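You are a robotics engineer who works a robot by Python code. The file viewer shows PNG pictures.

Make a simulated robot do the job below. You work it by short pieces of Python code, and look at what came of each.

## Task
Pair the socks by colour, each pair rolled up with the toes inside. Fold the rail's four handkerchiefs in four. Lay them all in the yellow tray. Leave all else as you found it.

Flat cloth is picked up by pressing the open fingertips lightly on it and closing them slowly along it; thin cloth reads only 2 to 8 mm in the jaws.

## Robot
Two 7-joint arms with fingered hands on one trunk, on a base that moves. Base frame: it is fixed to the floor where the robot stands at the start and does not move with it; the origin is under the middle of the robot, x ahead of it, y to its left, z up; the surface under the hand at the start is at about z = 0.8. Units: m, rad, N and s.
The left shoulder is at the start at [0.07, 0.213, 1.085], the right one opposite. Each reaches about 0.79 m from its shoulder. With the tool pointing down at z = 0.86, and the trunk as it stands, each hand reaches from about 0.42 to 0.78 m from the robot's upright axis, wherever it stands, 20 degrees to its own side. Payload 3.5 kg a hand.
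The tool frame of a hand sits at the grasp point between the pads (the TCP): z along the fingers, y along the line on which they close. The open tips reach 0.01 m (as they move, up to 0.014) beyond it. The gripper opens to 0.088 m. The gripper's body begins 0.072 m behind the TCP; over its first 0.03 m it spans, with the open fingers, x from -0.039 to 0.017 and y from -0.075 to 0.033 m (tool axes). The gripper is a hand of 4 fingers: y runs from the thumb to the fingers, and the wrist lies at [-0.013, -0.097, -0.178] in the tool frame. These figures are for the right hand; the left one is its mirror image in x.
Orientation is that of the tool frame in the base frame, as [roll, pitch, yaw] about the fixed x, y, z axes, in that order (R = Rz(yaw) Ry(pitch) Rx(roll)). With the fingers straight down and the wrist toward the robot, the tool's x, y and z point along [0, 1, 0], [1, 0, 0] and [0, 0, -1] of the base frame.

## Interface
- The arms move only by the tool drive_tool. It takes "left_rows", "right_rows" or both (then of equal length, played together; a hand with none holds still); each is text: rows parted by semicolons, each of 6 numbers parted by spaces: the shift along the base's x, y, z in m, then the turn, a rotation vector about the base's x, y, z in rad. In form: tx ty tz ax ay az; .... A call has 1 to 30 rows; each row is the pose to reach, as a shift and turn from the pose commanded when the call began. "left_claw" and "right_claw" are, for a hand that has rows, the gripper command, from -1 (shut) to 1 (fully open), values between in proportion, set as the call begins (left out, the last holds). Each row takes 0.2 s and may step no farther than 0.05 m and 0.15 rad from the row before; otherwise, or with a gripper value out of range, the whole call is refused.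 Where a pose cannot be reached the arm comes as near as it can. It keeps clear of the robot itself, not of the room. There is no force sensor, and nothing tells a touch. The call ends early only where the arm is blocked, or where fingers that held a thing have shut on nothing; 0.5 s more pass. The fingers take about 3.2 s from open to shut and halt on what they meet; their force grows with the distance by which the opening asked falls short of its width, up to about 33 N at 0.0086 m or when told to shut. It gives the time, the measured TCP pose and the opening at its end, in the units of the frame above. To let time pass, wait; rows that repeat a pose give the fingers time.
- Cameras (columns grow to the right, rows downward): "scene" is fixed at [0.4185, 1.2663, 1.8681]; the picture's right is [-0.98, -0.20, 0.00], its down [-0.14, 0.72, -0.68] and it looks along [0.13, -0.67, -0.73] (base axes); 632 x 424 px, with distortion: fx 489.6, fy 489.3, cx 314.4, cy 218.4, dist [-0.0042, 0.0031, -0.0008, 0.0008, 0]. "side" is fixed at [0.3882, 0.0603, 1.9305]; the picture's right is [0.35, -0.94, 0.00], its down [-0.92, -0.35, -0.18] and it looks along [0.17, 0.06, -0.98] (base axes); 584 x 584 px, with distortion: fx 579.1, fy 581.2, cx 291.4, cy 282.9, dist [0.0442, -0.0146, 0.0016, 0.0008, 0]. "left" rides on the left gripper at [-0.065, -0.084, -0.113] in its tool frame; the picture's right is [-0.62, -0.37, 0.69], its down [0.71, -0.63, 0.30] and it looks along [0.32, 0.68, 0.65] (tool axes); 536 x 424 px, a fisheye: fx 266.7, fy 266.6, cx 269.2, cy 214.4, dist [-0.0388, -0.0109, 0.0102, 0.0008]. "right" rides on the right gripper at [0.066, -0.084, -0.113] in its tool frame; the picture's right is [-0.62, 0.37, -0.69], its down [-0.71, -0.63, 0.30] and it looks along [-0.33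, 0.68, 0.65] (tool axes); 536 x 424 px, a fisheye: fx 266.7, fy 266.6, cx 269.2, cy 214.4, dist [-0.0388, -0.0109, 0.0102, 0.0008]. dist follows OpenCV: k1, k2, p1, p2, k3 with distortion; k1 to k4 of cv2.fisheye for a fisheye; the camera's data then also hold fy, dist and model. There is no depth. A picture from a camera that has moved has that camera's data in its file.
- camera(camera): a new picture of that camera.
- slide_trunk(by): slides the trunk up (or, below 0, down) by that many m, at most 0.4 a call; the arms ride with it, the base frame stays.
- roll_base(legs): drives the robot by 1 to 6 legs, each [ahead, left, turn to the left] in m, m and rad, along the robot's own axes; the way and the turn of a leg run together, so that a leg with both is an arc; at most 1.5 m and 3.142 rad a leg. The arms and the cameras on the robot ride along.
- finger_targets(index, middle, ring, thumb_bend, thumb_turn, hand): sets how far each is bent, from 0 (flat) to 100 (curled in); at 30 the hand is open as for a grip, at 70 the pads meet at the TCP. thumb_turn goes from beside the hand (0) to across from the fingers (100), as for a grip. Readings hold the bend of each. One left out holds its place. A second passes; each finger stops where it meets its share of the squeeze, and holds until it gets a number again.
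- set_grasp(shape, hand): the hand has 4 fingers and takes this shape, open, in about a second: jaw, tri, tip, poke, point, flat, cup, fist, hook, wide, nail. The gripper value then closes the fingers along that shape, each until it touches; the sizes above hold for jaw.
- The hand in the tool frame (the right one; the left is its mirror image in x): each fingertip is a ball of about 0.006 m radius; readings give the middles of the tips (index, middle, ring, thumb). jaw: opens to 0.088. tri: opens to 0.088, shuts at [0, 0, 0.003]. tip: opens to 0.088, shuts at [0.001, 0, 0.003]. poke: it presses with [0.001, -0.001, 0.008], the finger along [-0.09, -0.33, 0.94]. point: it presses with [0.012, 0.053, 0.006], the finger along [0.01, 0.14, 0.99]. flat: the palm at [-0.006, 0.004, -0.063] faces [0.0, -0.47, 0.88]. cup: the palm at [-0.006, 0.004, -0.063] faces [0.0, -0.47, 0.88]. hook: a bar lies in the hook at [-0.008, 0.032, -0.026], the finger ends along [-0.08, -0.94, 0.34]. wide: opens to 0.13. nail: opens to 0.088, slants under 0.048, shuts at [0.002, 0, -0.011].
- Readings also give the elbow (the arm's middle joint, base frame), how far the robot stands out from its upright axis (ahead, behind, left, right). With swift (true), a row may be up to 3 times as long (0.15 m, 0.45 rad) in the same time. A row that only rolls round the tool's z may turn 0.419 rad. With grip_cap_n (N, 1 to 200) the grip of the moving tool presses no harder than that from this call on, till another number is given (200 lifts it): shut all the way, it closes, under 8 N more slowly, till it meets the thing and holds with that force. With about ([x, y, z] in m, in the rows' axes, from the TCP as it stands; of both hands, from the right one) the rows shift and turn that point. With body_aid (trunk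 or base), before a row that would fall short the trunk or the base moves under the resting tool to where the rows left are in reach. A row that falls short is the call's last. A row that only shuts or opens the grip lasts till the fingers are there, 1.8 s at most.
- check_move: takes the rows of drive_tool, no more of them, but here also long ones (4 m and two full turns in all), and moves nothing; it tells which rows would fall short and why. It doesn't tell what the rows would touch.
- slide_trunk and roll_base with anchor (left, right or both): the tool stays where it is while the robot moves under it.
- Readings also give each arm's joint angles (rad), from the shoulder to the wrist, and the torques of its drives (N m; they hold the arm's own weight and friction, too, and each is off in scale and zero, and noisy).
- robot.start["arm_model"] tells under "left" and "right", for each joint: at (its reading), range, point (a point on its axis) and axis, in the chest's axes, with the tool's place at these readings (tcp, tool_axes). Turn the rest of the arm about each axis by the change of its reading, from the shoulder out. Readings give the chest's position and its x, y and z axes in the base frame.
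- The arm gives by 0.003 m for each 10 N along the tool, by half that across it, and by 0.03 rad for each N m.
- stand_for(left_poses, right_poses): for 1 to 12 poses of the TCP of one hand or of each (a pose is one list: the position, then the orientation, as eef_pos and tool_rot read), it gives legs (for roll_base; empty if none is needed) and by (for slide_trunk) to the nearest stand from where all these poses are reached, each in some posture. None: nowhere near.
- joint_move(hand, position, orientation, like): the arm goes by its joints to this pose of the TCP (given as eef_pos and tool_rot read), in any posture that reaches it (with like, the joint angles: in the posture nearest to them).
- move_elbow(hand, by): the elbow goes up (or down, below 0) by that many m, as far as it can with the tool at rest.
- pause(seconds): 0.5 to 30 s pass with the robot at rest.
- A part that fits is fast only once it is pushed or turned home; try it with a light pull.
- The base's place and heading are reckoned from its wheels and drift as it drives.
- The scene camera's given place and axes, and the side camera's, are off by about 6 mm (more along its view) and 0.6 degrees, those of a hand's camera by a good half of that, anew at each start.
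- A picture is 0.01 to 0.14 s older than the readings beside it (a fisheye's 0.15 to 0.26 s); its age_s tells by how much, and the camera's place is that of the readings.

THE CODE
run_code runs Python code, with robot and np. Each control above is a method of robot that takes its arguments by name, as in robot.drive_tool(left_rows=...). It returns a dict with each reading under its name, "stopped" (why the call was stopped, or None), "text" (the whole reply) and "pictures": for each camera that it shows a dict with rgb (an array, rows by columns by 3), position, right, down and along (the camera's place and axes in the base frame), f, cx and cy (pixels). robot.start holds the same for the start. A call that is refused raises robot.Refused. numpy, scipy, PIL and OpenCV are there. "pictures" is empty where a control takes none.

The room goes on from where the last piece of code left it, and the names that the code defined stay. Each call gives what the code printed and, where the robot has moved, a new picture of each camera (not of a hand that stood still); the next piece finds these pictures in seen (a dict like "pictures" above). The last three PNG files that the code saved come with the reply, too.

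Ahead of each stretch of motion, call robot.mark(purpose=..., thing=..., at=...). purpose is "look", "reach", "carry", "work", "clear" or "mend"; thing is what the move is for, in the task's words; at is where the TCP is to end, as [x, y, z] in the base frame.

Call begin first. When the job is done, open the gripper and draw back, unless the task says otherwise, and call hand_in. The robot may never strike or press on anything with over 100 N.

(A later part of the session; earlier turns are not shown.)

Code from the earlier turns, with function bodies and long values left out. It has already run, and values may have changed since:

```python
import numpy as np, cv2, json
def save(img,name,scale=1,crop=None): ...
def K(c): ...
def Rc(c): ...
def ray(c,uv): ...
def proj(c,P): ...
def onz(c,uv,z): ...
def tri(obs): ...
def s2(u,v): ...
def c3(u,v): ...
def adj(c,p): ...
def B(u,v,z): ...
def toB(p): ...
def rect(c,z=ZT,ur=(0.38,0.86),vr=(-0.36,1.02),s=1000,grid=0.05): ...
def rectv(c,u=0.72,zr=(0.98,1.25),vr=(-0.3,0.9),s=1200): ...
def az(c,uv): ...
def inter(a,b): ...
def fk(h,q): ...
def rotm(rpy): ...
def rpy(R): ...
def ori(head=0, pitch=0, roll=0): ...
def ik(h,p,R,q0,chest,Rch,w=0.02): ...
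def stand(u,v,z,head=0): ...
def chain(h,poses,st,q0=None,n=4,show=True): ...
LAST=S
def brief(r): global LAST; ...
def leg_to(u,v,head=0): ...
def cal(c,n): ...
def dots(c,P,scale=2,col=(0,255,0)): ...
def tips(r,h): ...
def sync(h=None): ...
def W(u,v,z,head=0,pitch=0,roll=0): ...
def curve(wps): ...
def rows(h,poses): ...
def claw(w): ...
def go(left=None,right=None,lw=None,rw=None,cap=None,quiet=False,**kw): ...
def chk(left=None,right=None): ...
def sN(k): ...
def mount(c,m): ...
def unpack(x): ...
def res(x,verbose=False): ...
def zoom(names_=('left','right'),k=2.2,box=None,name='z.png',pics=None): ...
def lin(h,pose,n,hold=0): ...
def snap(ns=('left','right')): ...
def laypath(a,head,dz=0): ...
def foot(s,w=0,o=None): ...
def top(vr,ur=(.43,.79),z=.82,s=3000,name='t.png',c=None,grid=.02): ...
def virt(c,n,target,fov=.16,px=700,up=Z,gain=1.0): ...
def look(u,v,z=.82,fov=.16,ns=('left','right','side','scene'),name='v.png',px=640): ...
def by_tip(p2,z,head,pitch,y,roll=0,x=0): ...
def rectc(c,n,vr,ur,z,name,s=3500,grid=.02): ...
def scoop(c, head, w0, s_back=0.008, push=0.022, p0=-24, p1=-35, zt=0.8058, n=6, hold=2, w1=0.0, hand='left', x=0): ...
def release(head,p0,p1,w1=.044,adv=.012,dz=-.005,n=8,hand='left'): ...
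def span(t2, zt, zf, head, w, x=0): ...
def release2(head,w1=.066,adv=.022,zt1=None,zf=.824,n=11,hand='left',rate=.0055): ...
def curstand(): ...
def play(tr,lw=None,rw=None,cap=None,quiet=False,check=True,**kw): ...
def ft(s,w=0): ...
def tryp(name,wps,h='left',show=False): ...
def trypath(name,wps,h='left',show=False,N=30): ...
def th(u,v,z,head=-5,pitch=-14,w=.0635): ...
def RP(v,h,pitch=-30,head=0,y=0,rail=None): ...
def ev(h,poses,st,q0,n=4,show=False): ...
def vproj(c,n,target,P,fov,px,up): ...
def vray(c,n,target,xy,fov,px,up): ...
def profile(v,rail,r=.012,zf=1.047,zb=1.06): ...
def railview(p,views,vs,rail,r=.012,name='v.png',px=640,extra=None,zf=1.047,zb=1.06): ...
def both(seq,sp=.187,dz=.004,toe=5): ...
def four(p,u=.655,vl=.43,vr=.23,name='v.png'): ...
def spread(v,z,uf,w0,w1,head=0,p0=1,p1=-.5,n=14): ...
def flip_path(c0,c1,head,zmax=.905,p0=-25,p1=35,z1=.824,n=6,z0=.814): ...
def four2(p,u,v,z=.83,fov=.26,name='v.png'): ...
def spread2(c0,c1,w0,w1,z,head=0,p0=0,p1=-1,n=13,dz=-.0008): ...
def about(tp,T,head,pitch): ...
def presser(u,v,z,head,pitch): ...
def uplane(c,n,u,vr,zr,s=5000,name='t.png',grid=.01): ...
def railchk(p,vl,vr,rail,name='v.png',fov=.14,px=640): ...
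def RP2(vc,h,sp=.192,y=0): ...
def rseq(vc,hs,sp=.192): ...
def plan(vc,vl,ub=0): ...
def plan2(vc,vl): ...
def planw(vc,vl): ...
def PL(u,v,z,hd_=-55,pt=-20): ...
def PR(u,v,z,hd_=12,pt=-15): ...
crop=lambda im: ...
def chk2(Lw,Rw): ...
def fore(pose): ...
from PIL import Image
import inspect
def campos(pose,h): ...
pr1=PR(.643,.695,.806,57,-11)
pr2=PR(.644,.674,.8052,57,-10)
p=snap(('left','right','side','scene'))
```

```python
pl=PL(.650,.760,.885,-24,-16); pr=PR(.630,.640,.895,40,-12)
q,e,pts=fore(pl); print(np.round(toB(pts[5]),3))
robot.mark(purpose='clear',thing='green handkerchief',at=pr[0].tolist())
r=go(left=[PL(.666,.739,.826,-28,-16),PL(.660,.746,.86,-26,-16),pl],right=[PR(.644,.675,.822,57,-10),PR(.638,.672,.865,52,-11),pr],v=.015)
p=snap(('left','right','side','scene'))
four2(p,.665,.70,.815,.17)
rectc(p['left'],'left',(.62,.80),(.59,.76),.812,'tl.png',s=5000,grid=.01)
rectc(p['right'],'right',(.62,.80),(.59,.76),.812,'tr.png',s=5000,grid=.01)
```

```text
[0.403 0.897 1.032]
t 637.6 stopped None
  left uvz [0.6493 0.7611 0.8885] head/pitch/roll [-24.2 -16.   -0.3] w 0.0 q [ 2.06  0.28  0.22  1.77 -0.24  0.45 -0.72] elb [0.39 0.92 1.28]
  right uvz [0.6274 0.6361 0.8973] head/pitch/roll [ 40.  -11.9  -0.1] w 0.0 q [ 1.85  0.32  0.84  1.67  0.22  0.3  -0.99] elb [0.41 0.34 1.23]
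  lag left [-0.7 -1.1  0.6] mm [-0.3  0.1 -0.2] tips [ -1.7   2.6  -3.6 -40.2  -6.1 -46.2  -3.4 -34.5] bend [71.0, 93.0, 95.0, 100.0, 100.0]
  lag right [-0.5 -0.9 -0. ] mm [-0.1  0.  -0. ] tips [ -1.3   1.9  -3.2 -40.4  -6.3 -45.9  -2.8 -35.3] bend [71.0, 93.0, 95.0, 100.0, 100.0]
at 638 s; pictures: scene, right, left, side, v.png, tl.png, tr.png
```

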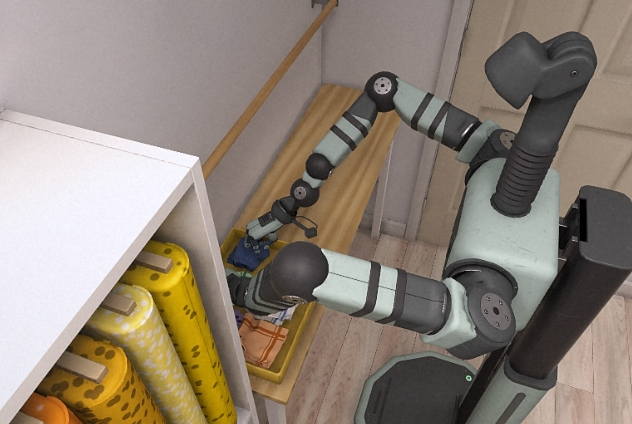

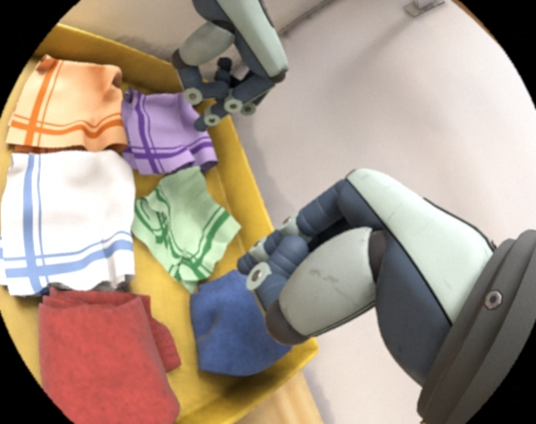

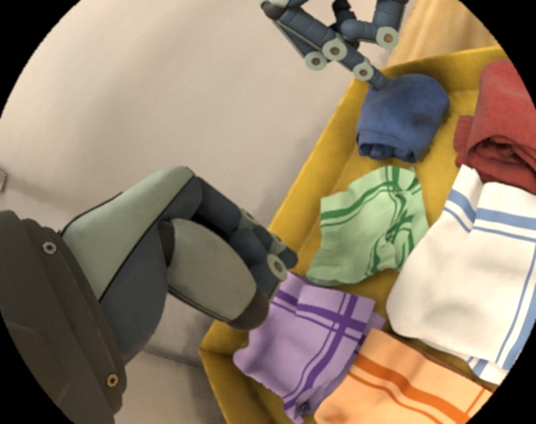

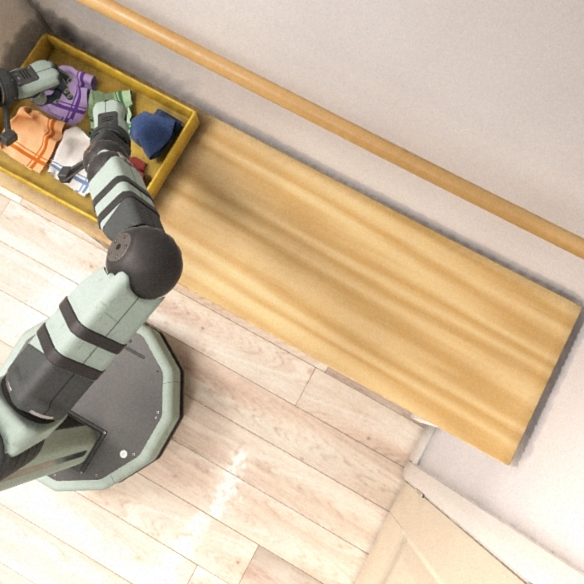

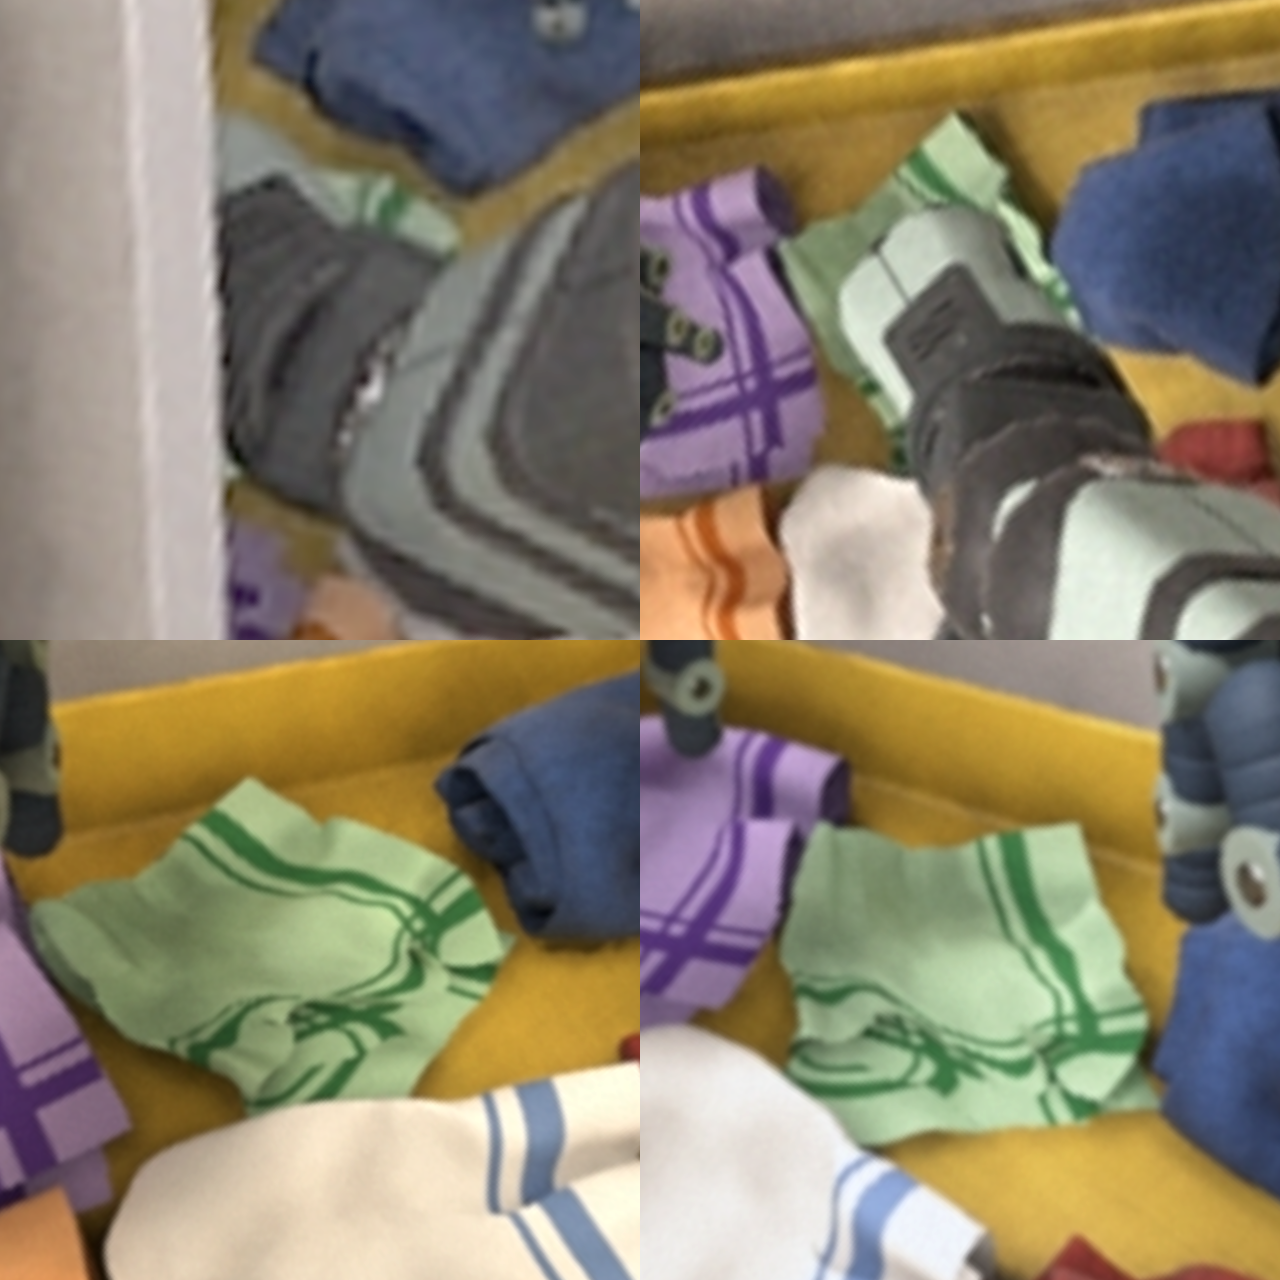

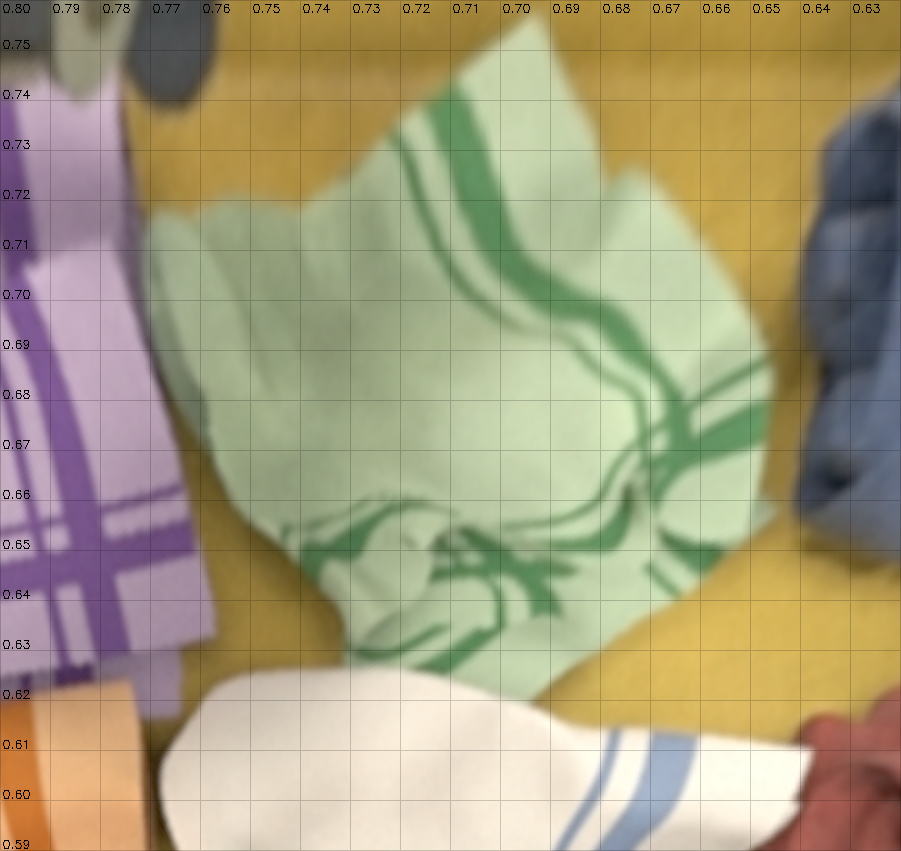

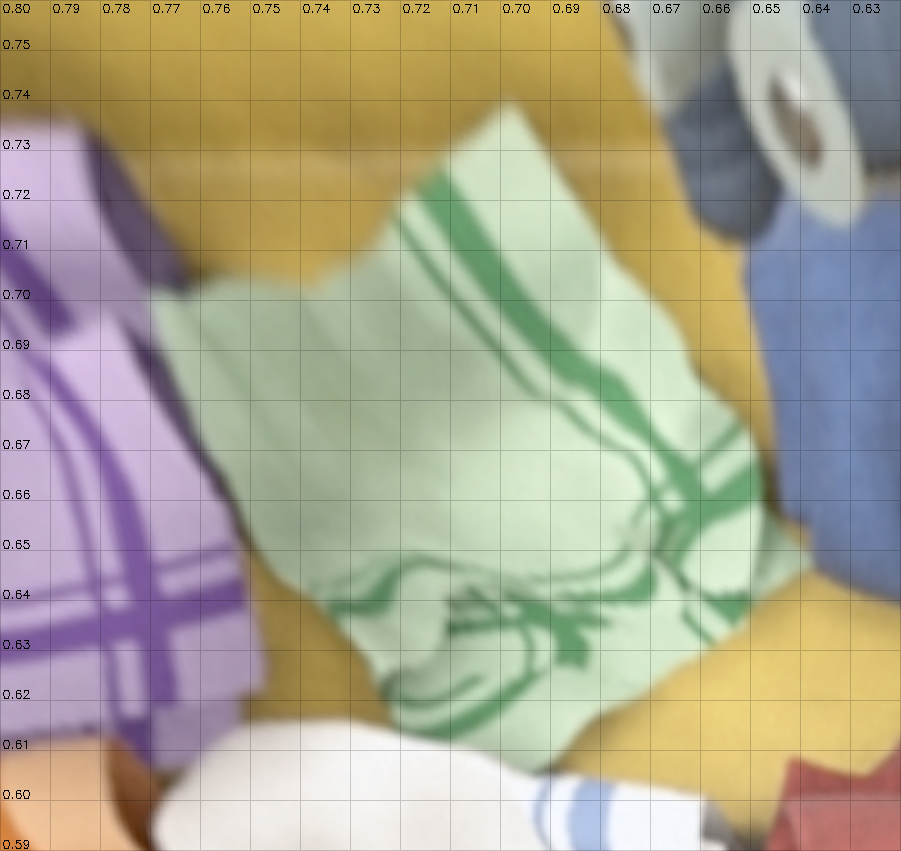

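```python
L=[W(.62,.765,.94,-18,-16,0),W(.44,.80,.99,-5,-15,0)]
Rr=[W(.605,.60,.945,32,-12,0),W(.46,.38,.99,5,-15,0)]
trypath('L',L,'left',show=True); trypath('R',Rr,'right',show=True)
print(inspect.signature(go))
```

```text
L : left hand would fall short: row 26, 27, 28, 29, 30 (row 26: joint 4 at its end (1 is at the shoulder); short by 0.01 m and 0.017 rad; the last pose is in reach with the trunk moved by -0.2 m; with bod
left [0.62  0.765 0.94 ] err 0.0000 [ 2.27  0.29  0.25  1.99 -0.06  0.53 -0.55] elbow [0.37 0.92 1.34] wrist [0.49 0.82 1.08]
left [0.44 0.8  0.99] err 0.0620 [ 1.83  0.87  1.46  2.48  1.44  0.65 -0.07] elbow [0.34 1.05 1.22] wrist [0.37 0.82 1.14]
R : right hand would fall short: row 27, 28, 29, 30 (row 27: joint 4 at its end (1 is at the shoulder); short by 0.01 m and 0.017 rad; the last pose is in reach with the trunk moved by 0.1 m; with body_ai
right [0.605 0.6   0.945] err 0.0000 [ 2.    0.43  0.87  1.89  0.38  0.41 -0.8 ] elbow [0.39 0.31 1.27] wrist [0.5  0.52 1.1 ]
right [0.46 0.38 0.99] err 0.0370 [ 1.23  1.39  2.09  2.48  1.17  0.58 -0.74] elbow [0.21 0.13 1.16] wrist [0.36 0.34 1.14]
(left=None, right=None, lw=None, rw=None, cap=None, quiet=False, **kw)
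at 638 s; pictures: scene, side
```

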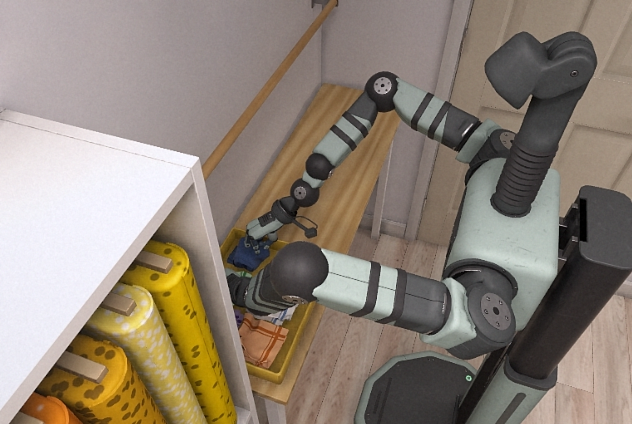

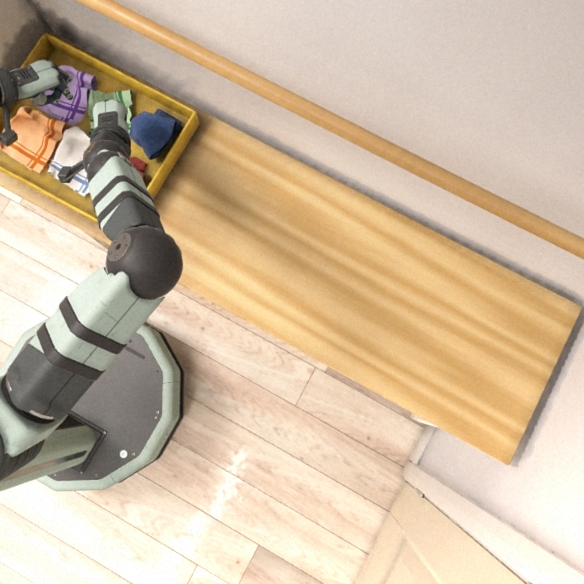

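```python
L=[W(.625,.765,.935,-18,-16,0),W(.57,.78,.98,-8,-15,0)]
Rr=[W(.612,.60,.94,32,-12,0),W(.58,.38,.97,5,-15,0)]
ok=[robot.check_move is not None]
trypath('L',L,'left',show=True); trypath('R',Rr,'right',show=True)
oL=chain('left',L,curstand(),LAST['left_joint angles'],show=False); oR=chain('right',Rr,curstand(),LAST['right_joint angles'],show=False)
if max(o[1] for o in oL+oR)<.002:
    robot.mark(purpose='clear',thing='yellow tray',at=Rr[-1][0].tolist())
    r=go(left=L,right=Rr,lw=.088,rw=.088,v=.025)
    p=snap(('left','right','side','scene'))
    top((.52,.93),(.44,.78),z=.815,s=2800,name='t.png',c=p['side'])
    print(r['text'][:600])
```

```text
L : every row is in reach
left [0.625 0.765 0.935] err 0.0000 [ 2.25  0.28  0.25  1.96 -0.06  0.53 -0.55] elbow [0.37 0.92 1.33] wrist [0.49 0.82 1.08]
left [0.57 0.78 0.98] err 0.0001 [ 2.48  0.25  0.3   2.24  0.24  0.62 -0.19] elbow [0.33 0.91 1.38] wrist [0.43 0.81 1.13]
R : every row is in reach
right [0.612 0.6   0.94 ] err 0.0000 [ 1.98  0.42  0.87  1.85  0.37  0.4  -0.82] elbow [0.39 0.31 1.27] wrist [0.51 0.52 1.09]
right [0.58 0.38 0.97] err 0.0001 [ 2.27  1.01  0.65  2.18  0.54  0.59 -0.78] elbow [0.28 0.17 1.27] wrist [0.44 0.36 1.12]
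t 641.1 stopped None
  left uvz [0.57   0.7787 0.9803] head/pitch/roll [ -8.  -15.    0.3] w 0.0 q [ 2.48  0.25  0.3   2.25  0.25  0.63 -0.18] elb [0.33 0.9  1.39]
  right uvz [0.5794 0.3784 0.9698] head/pitch/roll [  4.9 -15.3   0. ] w 0.0 q [ 2.27  1.03  0.65  2.19  0.54  0.61 -0.79] elb [0.27 0.17 1.26]
  lag left [-0.  -1.3  0.3] mm [ 0.3 -0.  -0. ] tips [ -1.7   2.6  -3.6 -40.2  -6.1 -46.2  -3.4 -34.5] bend [71.0, 93.0, 95.0, 100.0, 100.0]
  lag right [-0.6 -1.6 -0.2] mm [ 0.  -0.3 -0.1] tips [  1.2   2.1  -3.2 -40.4  -6.3 -45.9  -2.8 -35.3] bend [71.0, 93.0, 95.0, 100.0, 100.0]
clock: 641.1
left_eef_pos: [0.674, 0.6906, 0.9803]
left_tool_rot: [2.88, -0.005, 1.289]
left_gripper_width: 0.0
left_shape: poke
left_bend: [71.0, 93.0, 95.0, 100.0, 100.0]
left_fingertips: [[-0.0022, -0.0017, 0.0026], [0.0065, -0.0036, -0.0402], [0.02, -0.0061, -0.0462], [-0.0043, -0.0034, -0.0345]]
left_joint angles: [2.485, 0.246, 0.302, 2.246, 0.246, 0.627, -0.182]
left_joint torques: [10.03, -1.1, 2.54, -2.05, -0.18, 0.86, 0.0]
left_elbow: [0.45, 0.8489, 1.386]
right_eef_pos: [0.6269, 0.293, 0.9698]
right_tool_rot: [2.875, 0.0, 1.515]
right_gripper_width: 0.0
right_shape: poke
right_bend:
at 641 s; pictures: scene, right, left, side, t.png
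```

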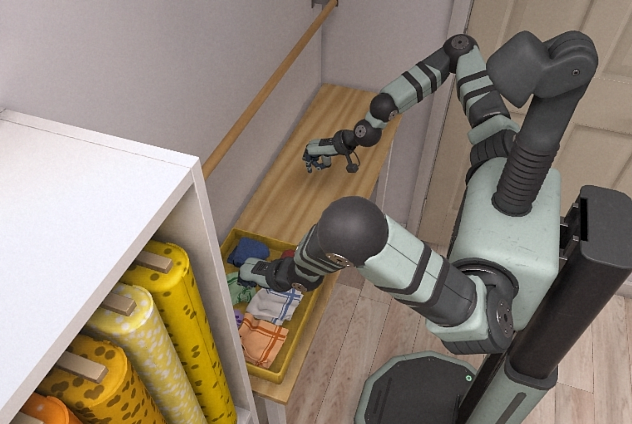

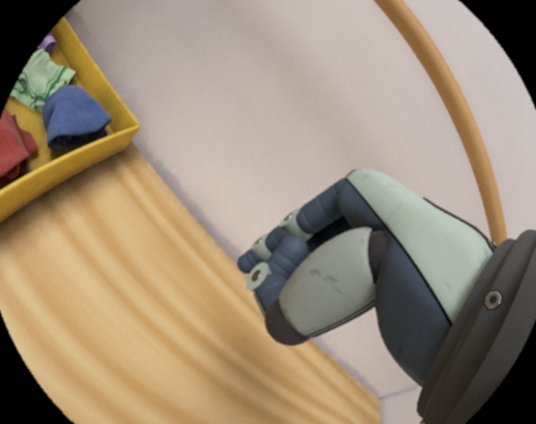

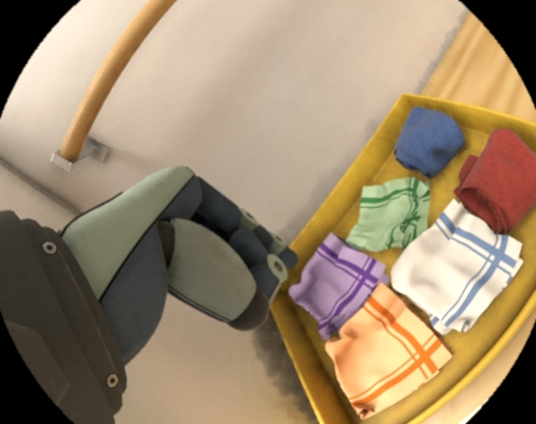

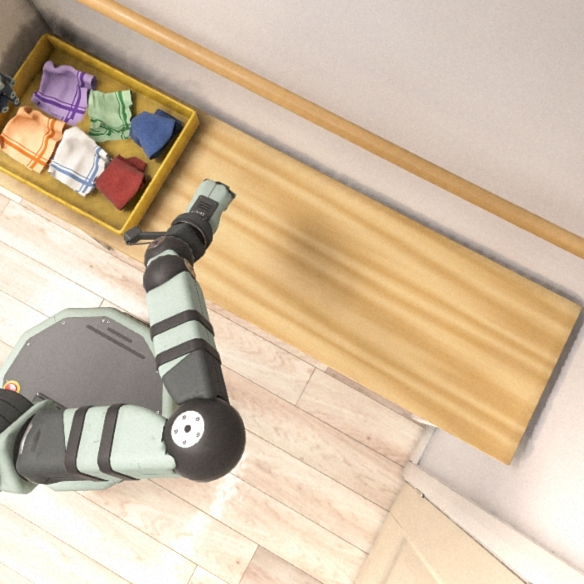

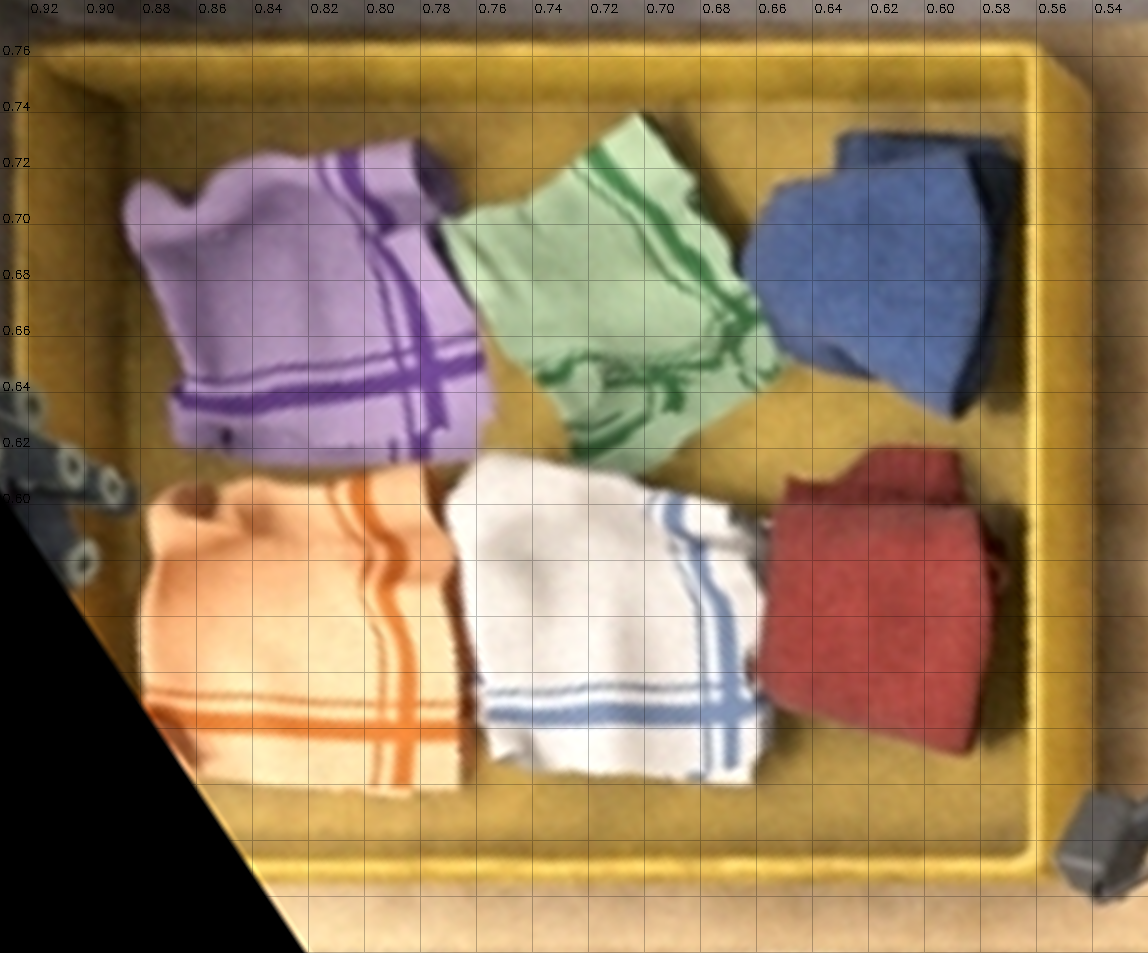

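```python
robot.mark(purpose='clear',thing='yellow tray',at=list(LAST['right_eef_pos']))
r=robot.set_grasp(shape='jaw',hand='left'); r=robot.set_grasp(shape='jaw',hand='right')
print(r['stopped'],r['left_gripper_width'],r['right_gripper_width'],r['left_shape'] if 'left_shape' in r else '',r.get('right_shape'))
p=snap(('left','right','side','scene'))
four2(p,.62,.72,.82,.44)
s0=robot.start['pictures']
Image.fromarray(np.vstack([np.hstack([s0['scene']['rgb'],p['scene']['rgb']]),np.hstack([np.pad(s0['side']['rgb'],((0,0),(24,24),(0,0))),np.pad(p['side']['rgb'],((0,0),(24,24),(0,0)))])])).save('cmp.png')
```

```text
None 0.0819 0.0806 jaw jaw
at 643 s; pictures: scene, right, left, side, v.png, cmp.png
```

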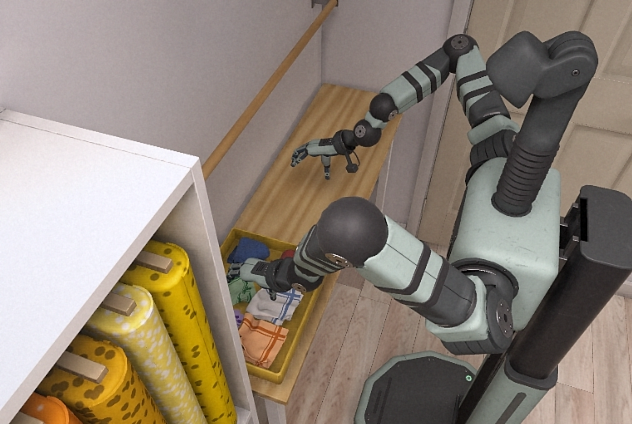

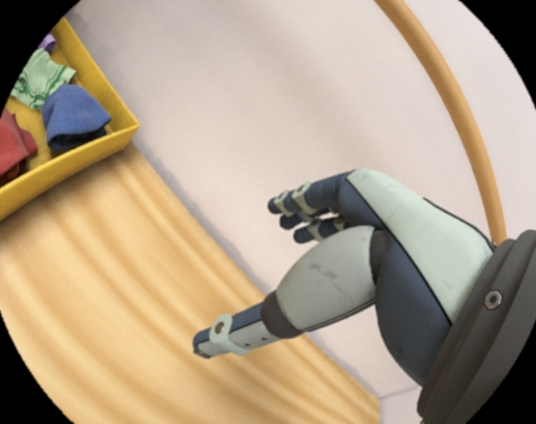

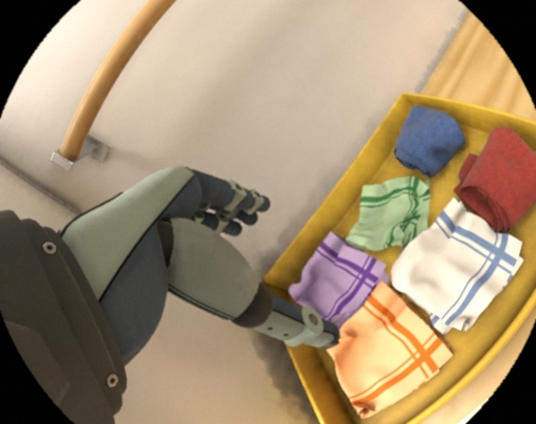

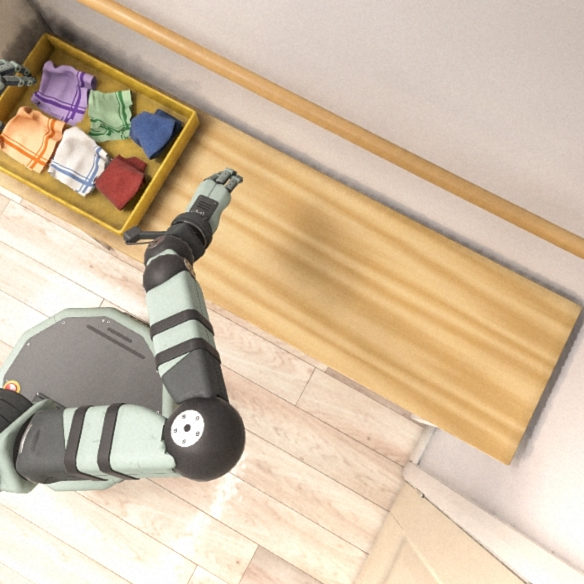

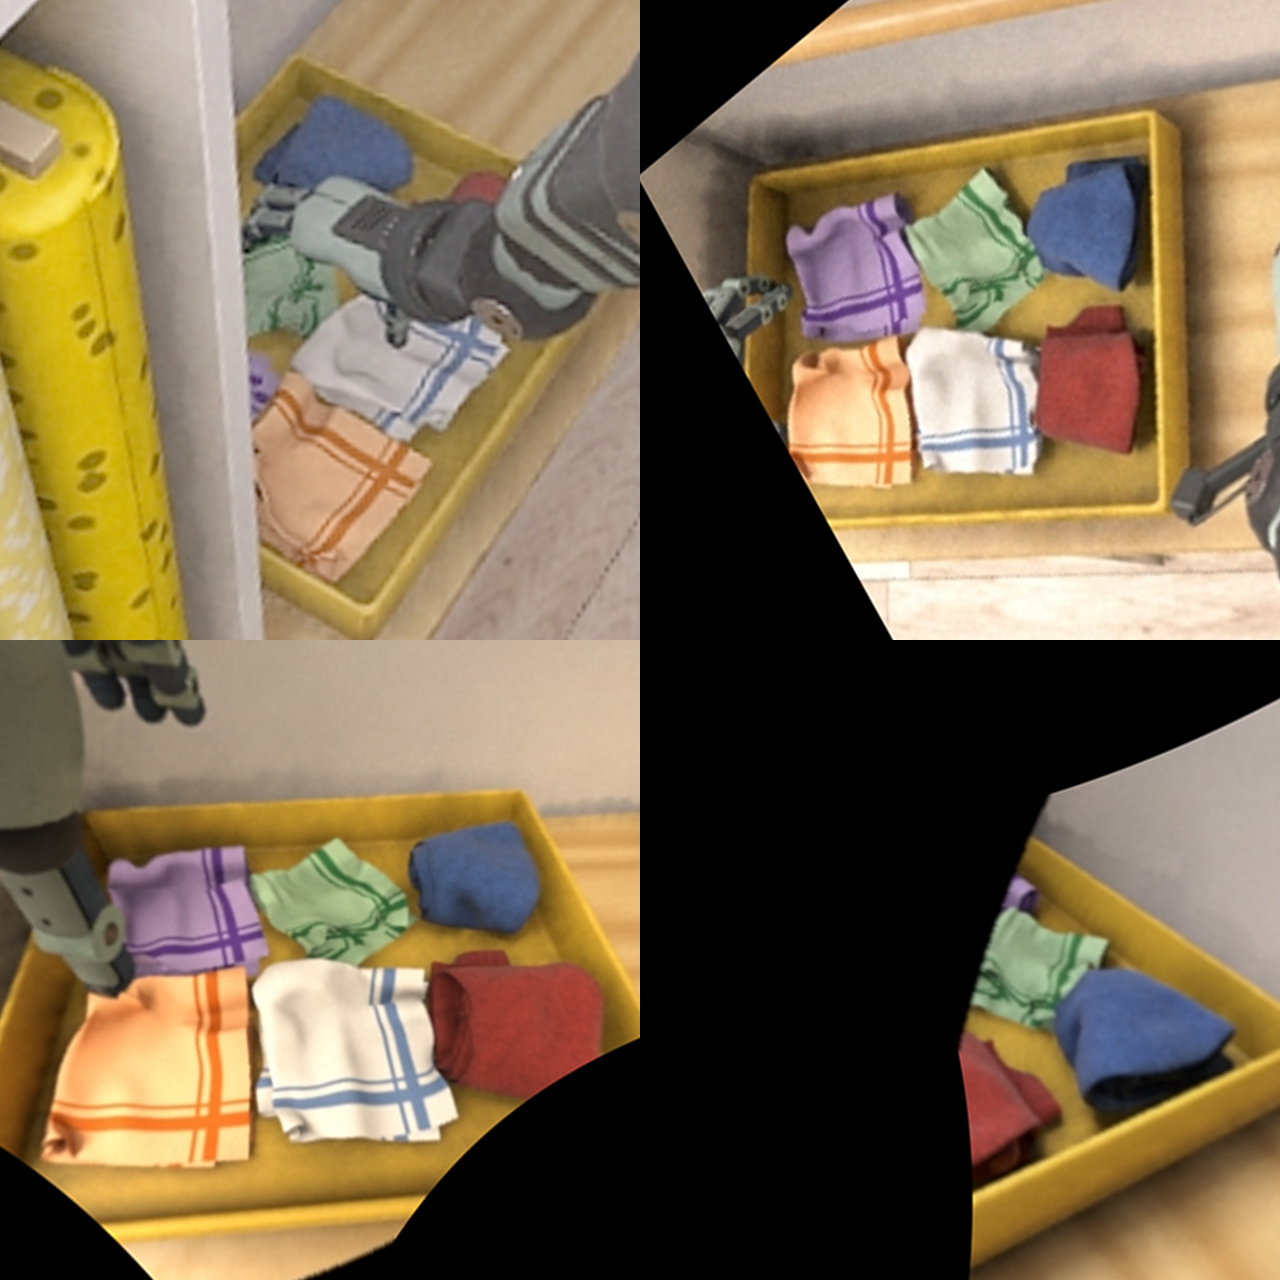

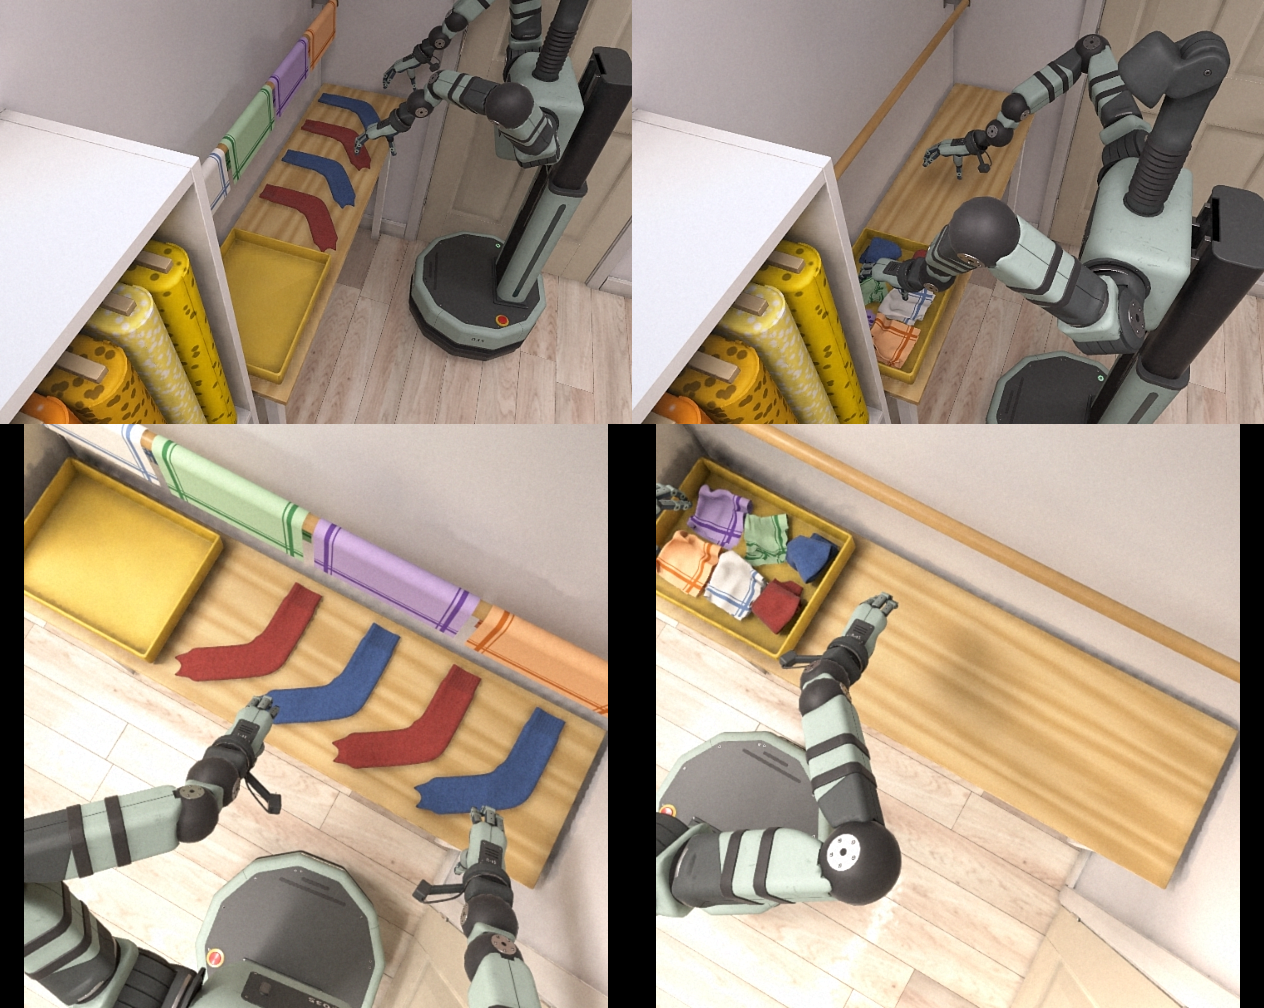

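Request:
hand_in()

```text
Handed in.
```

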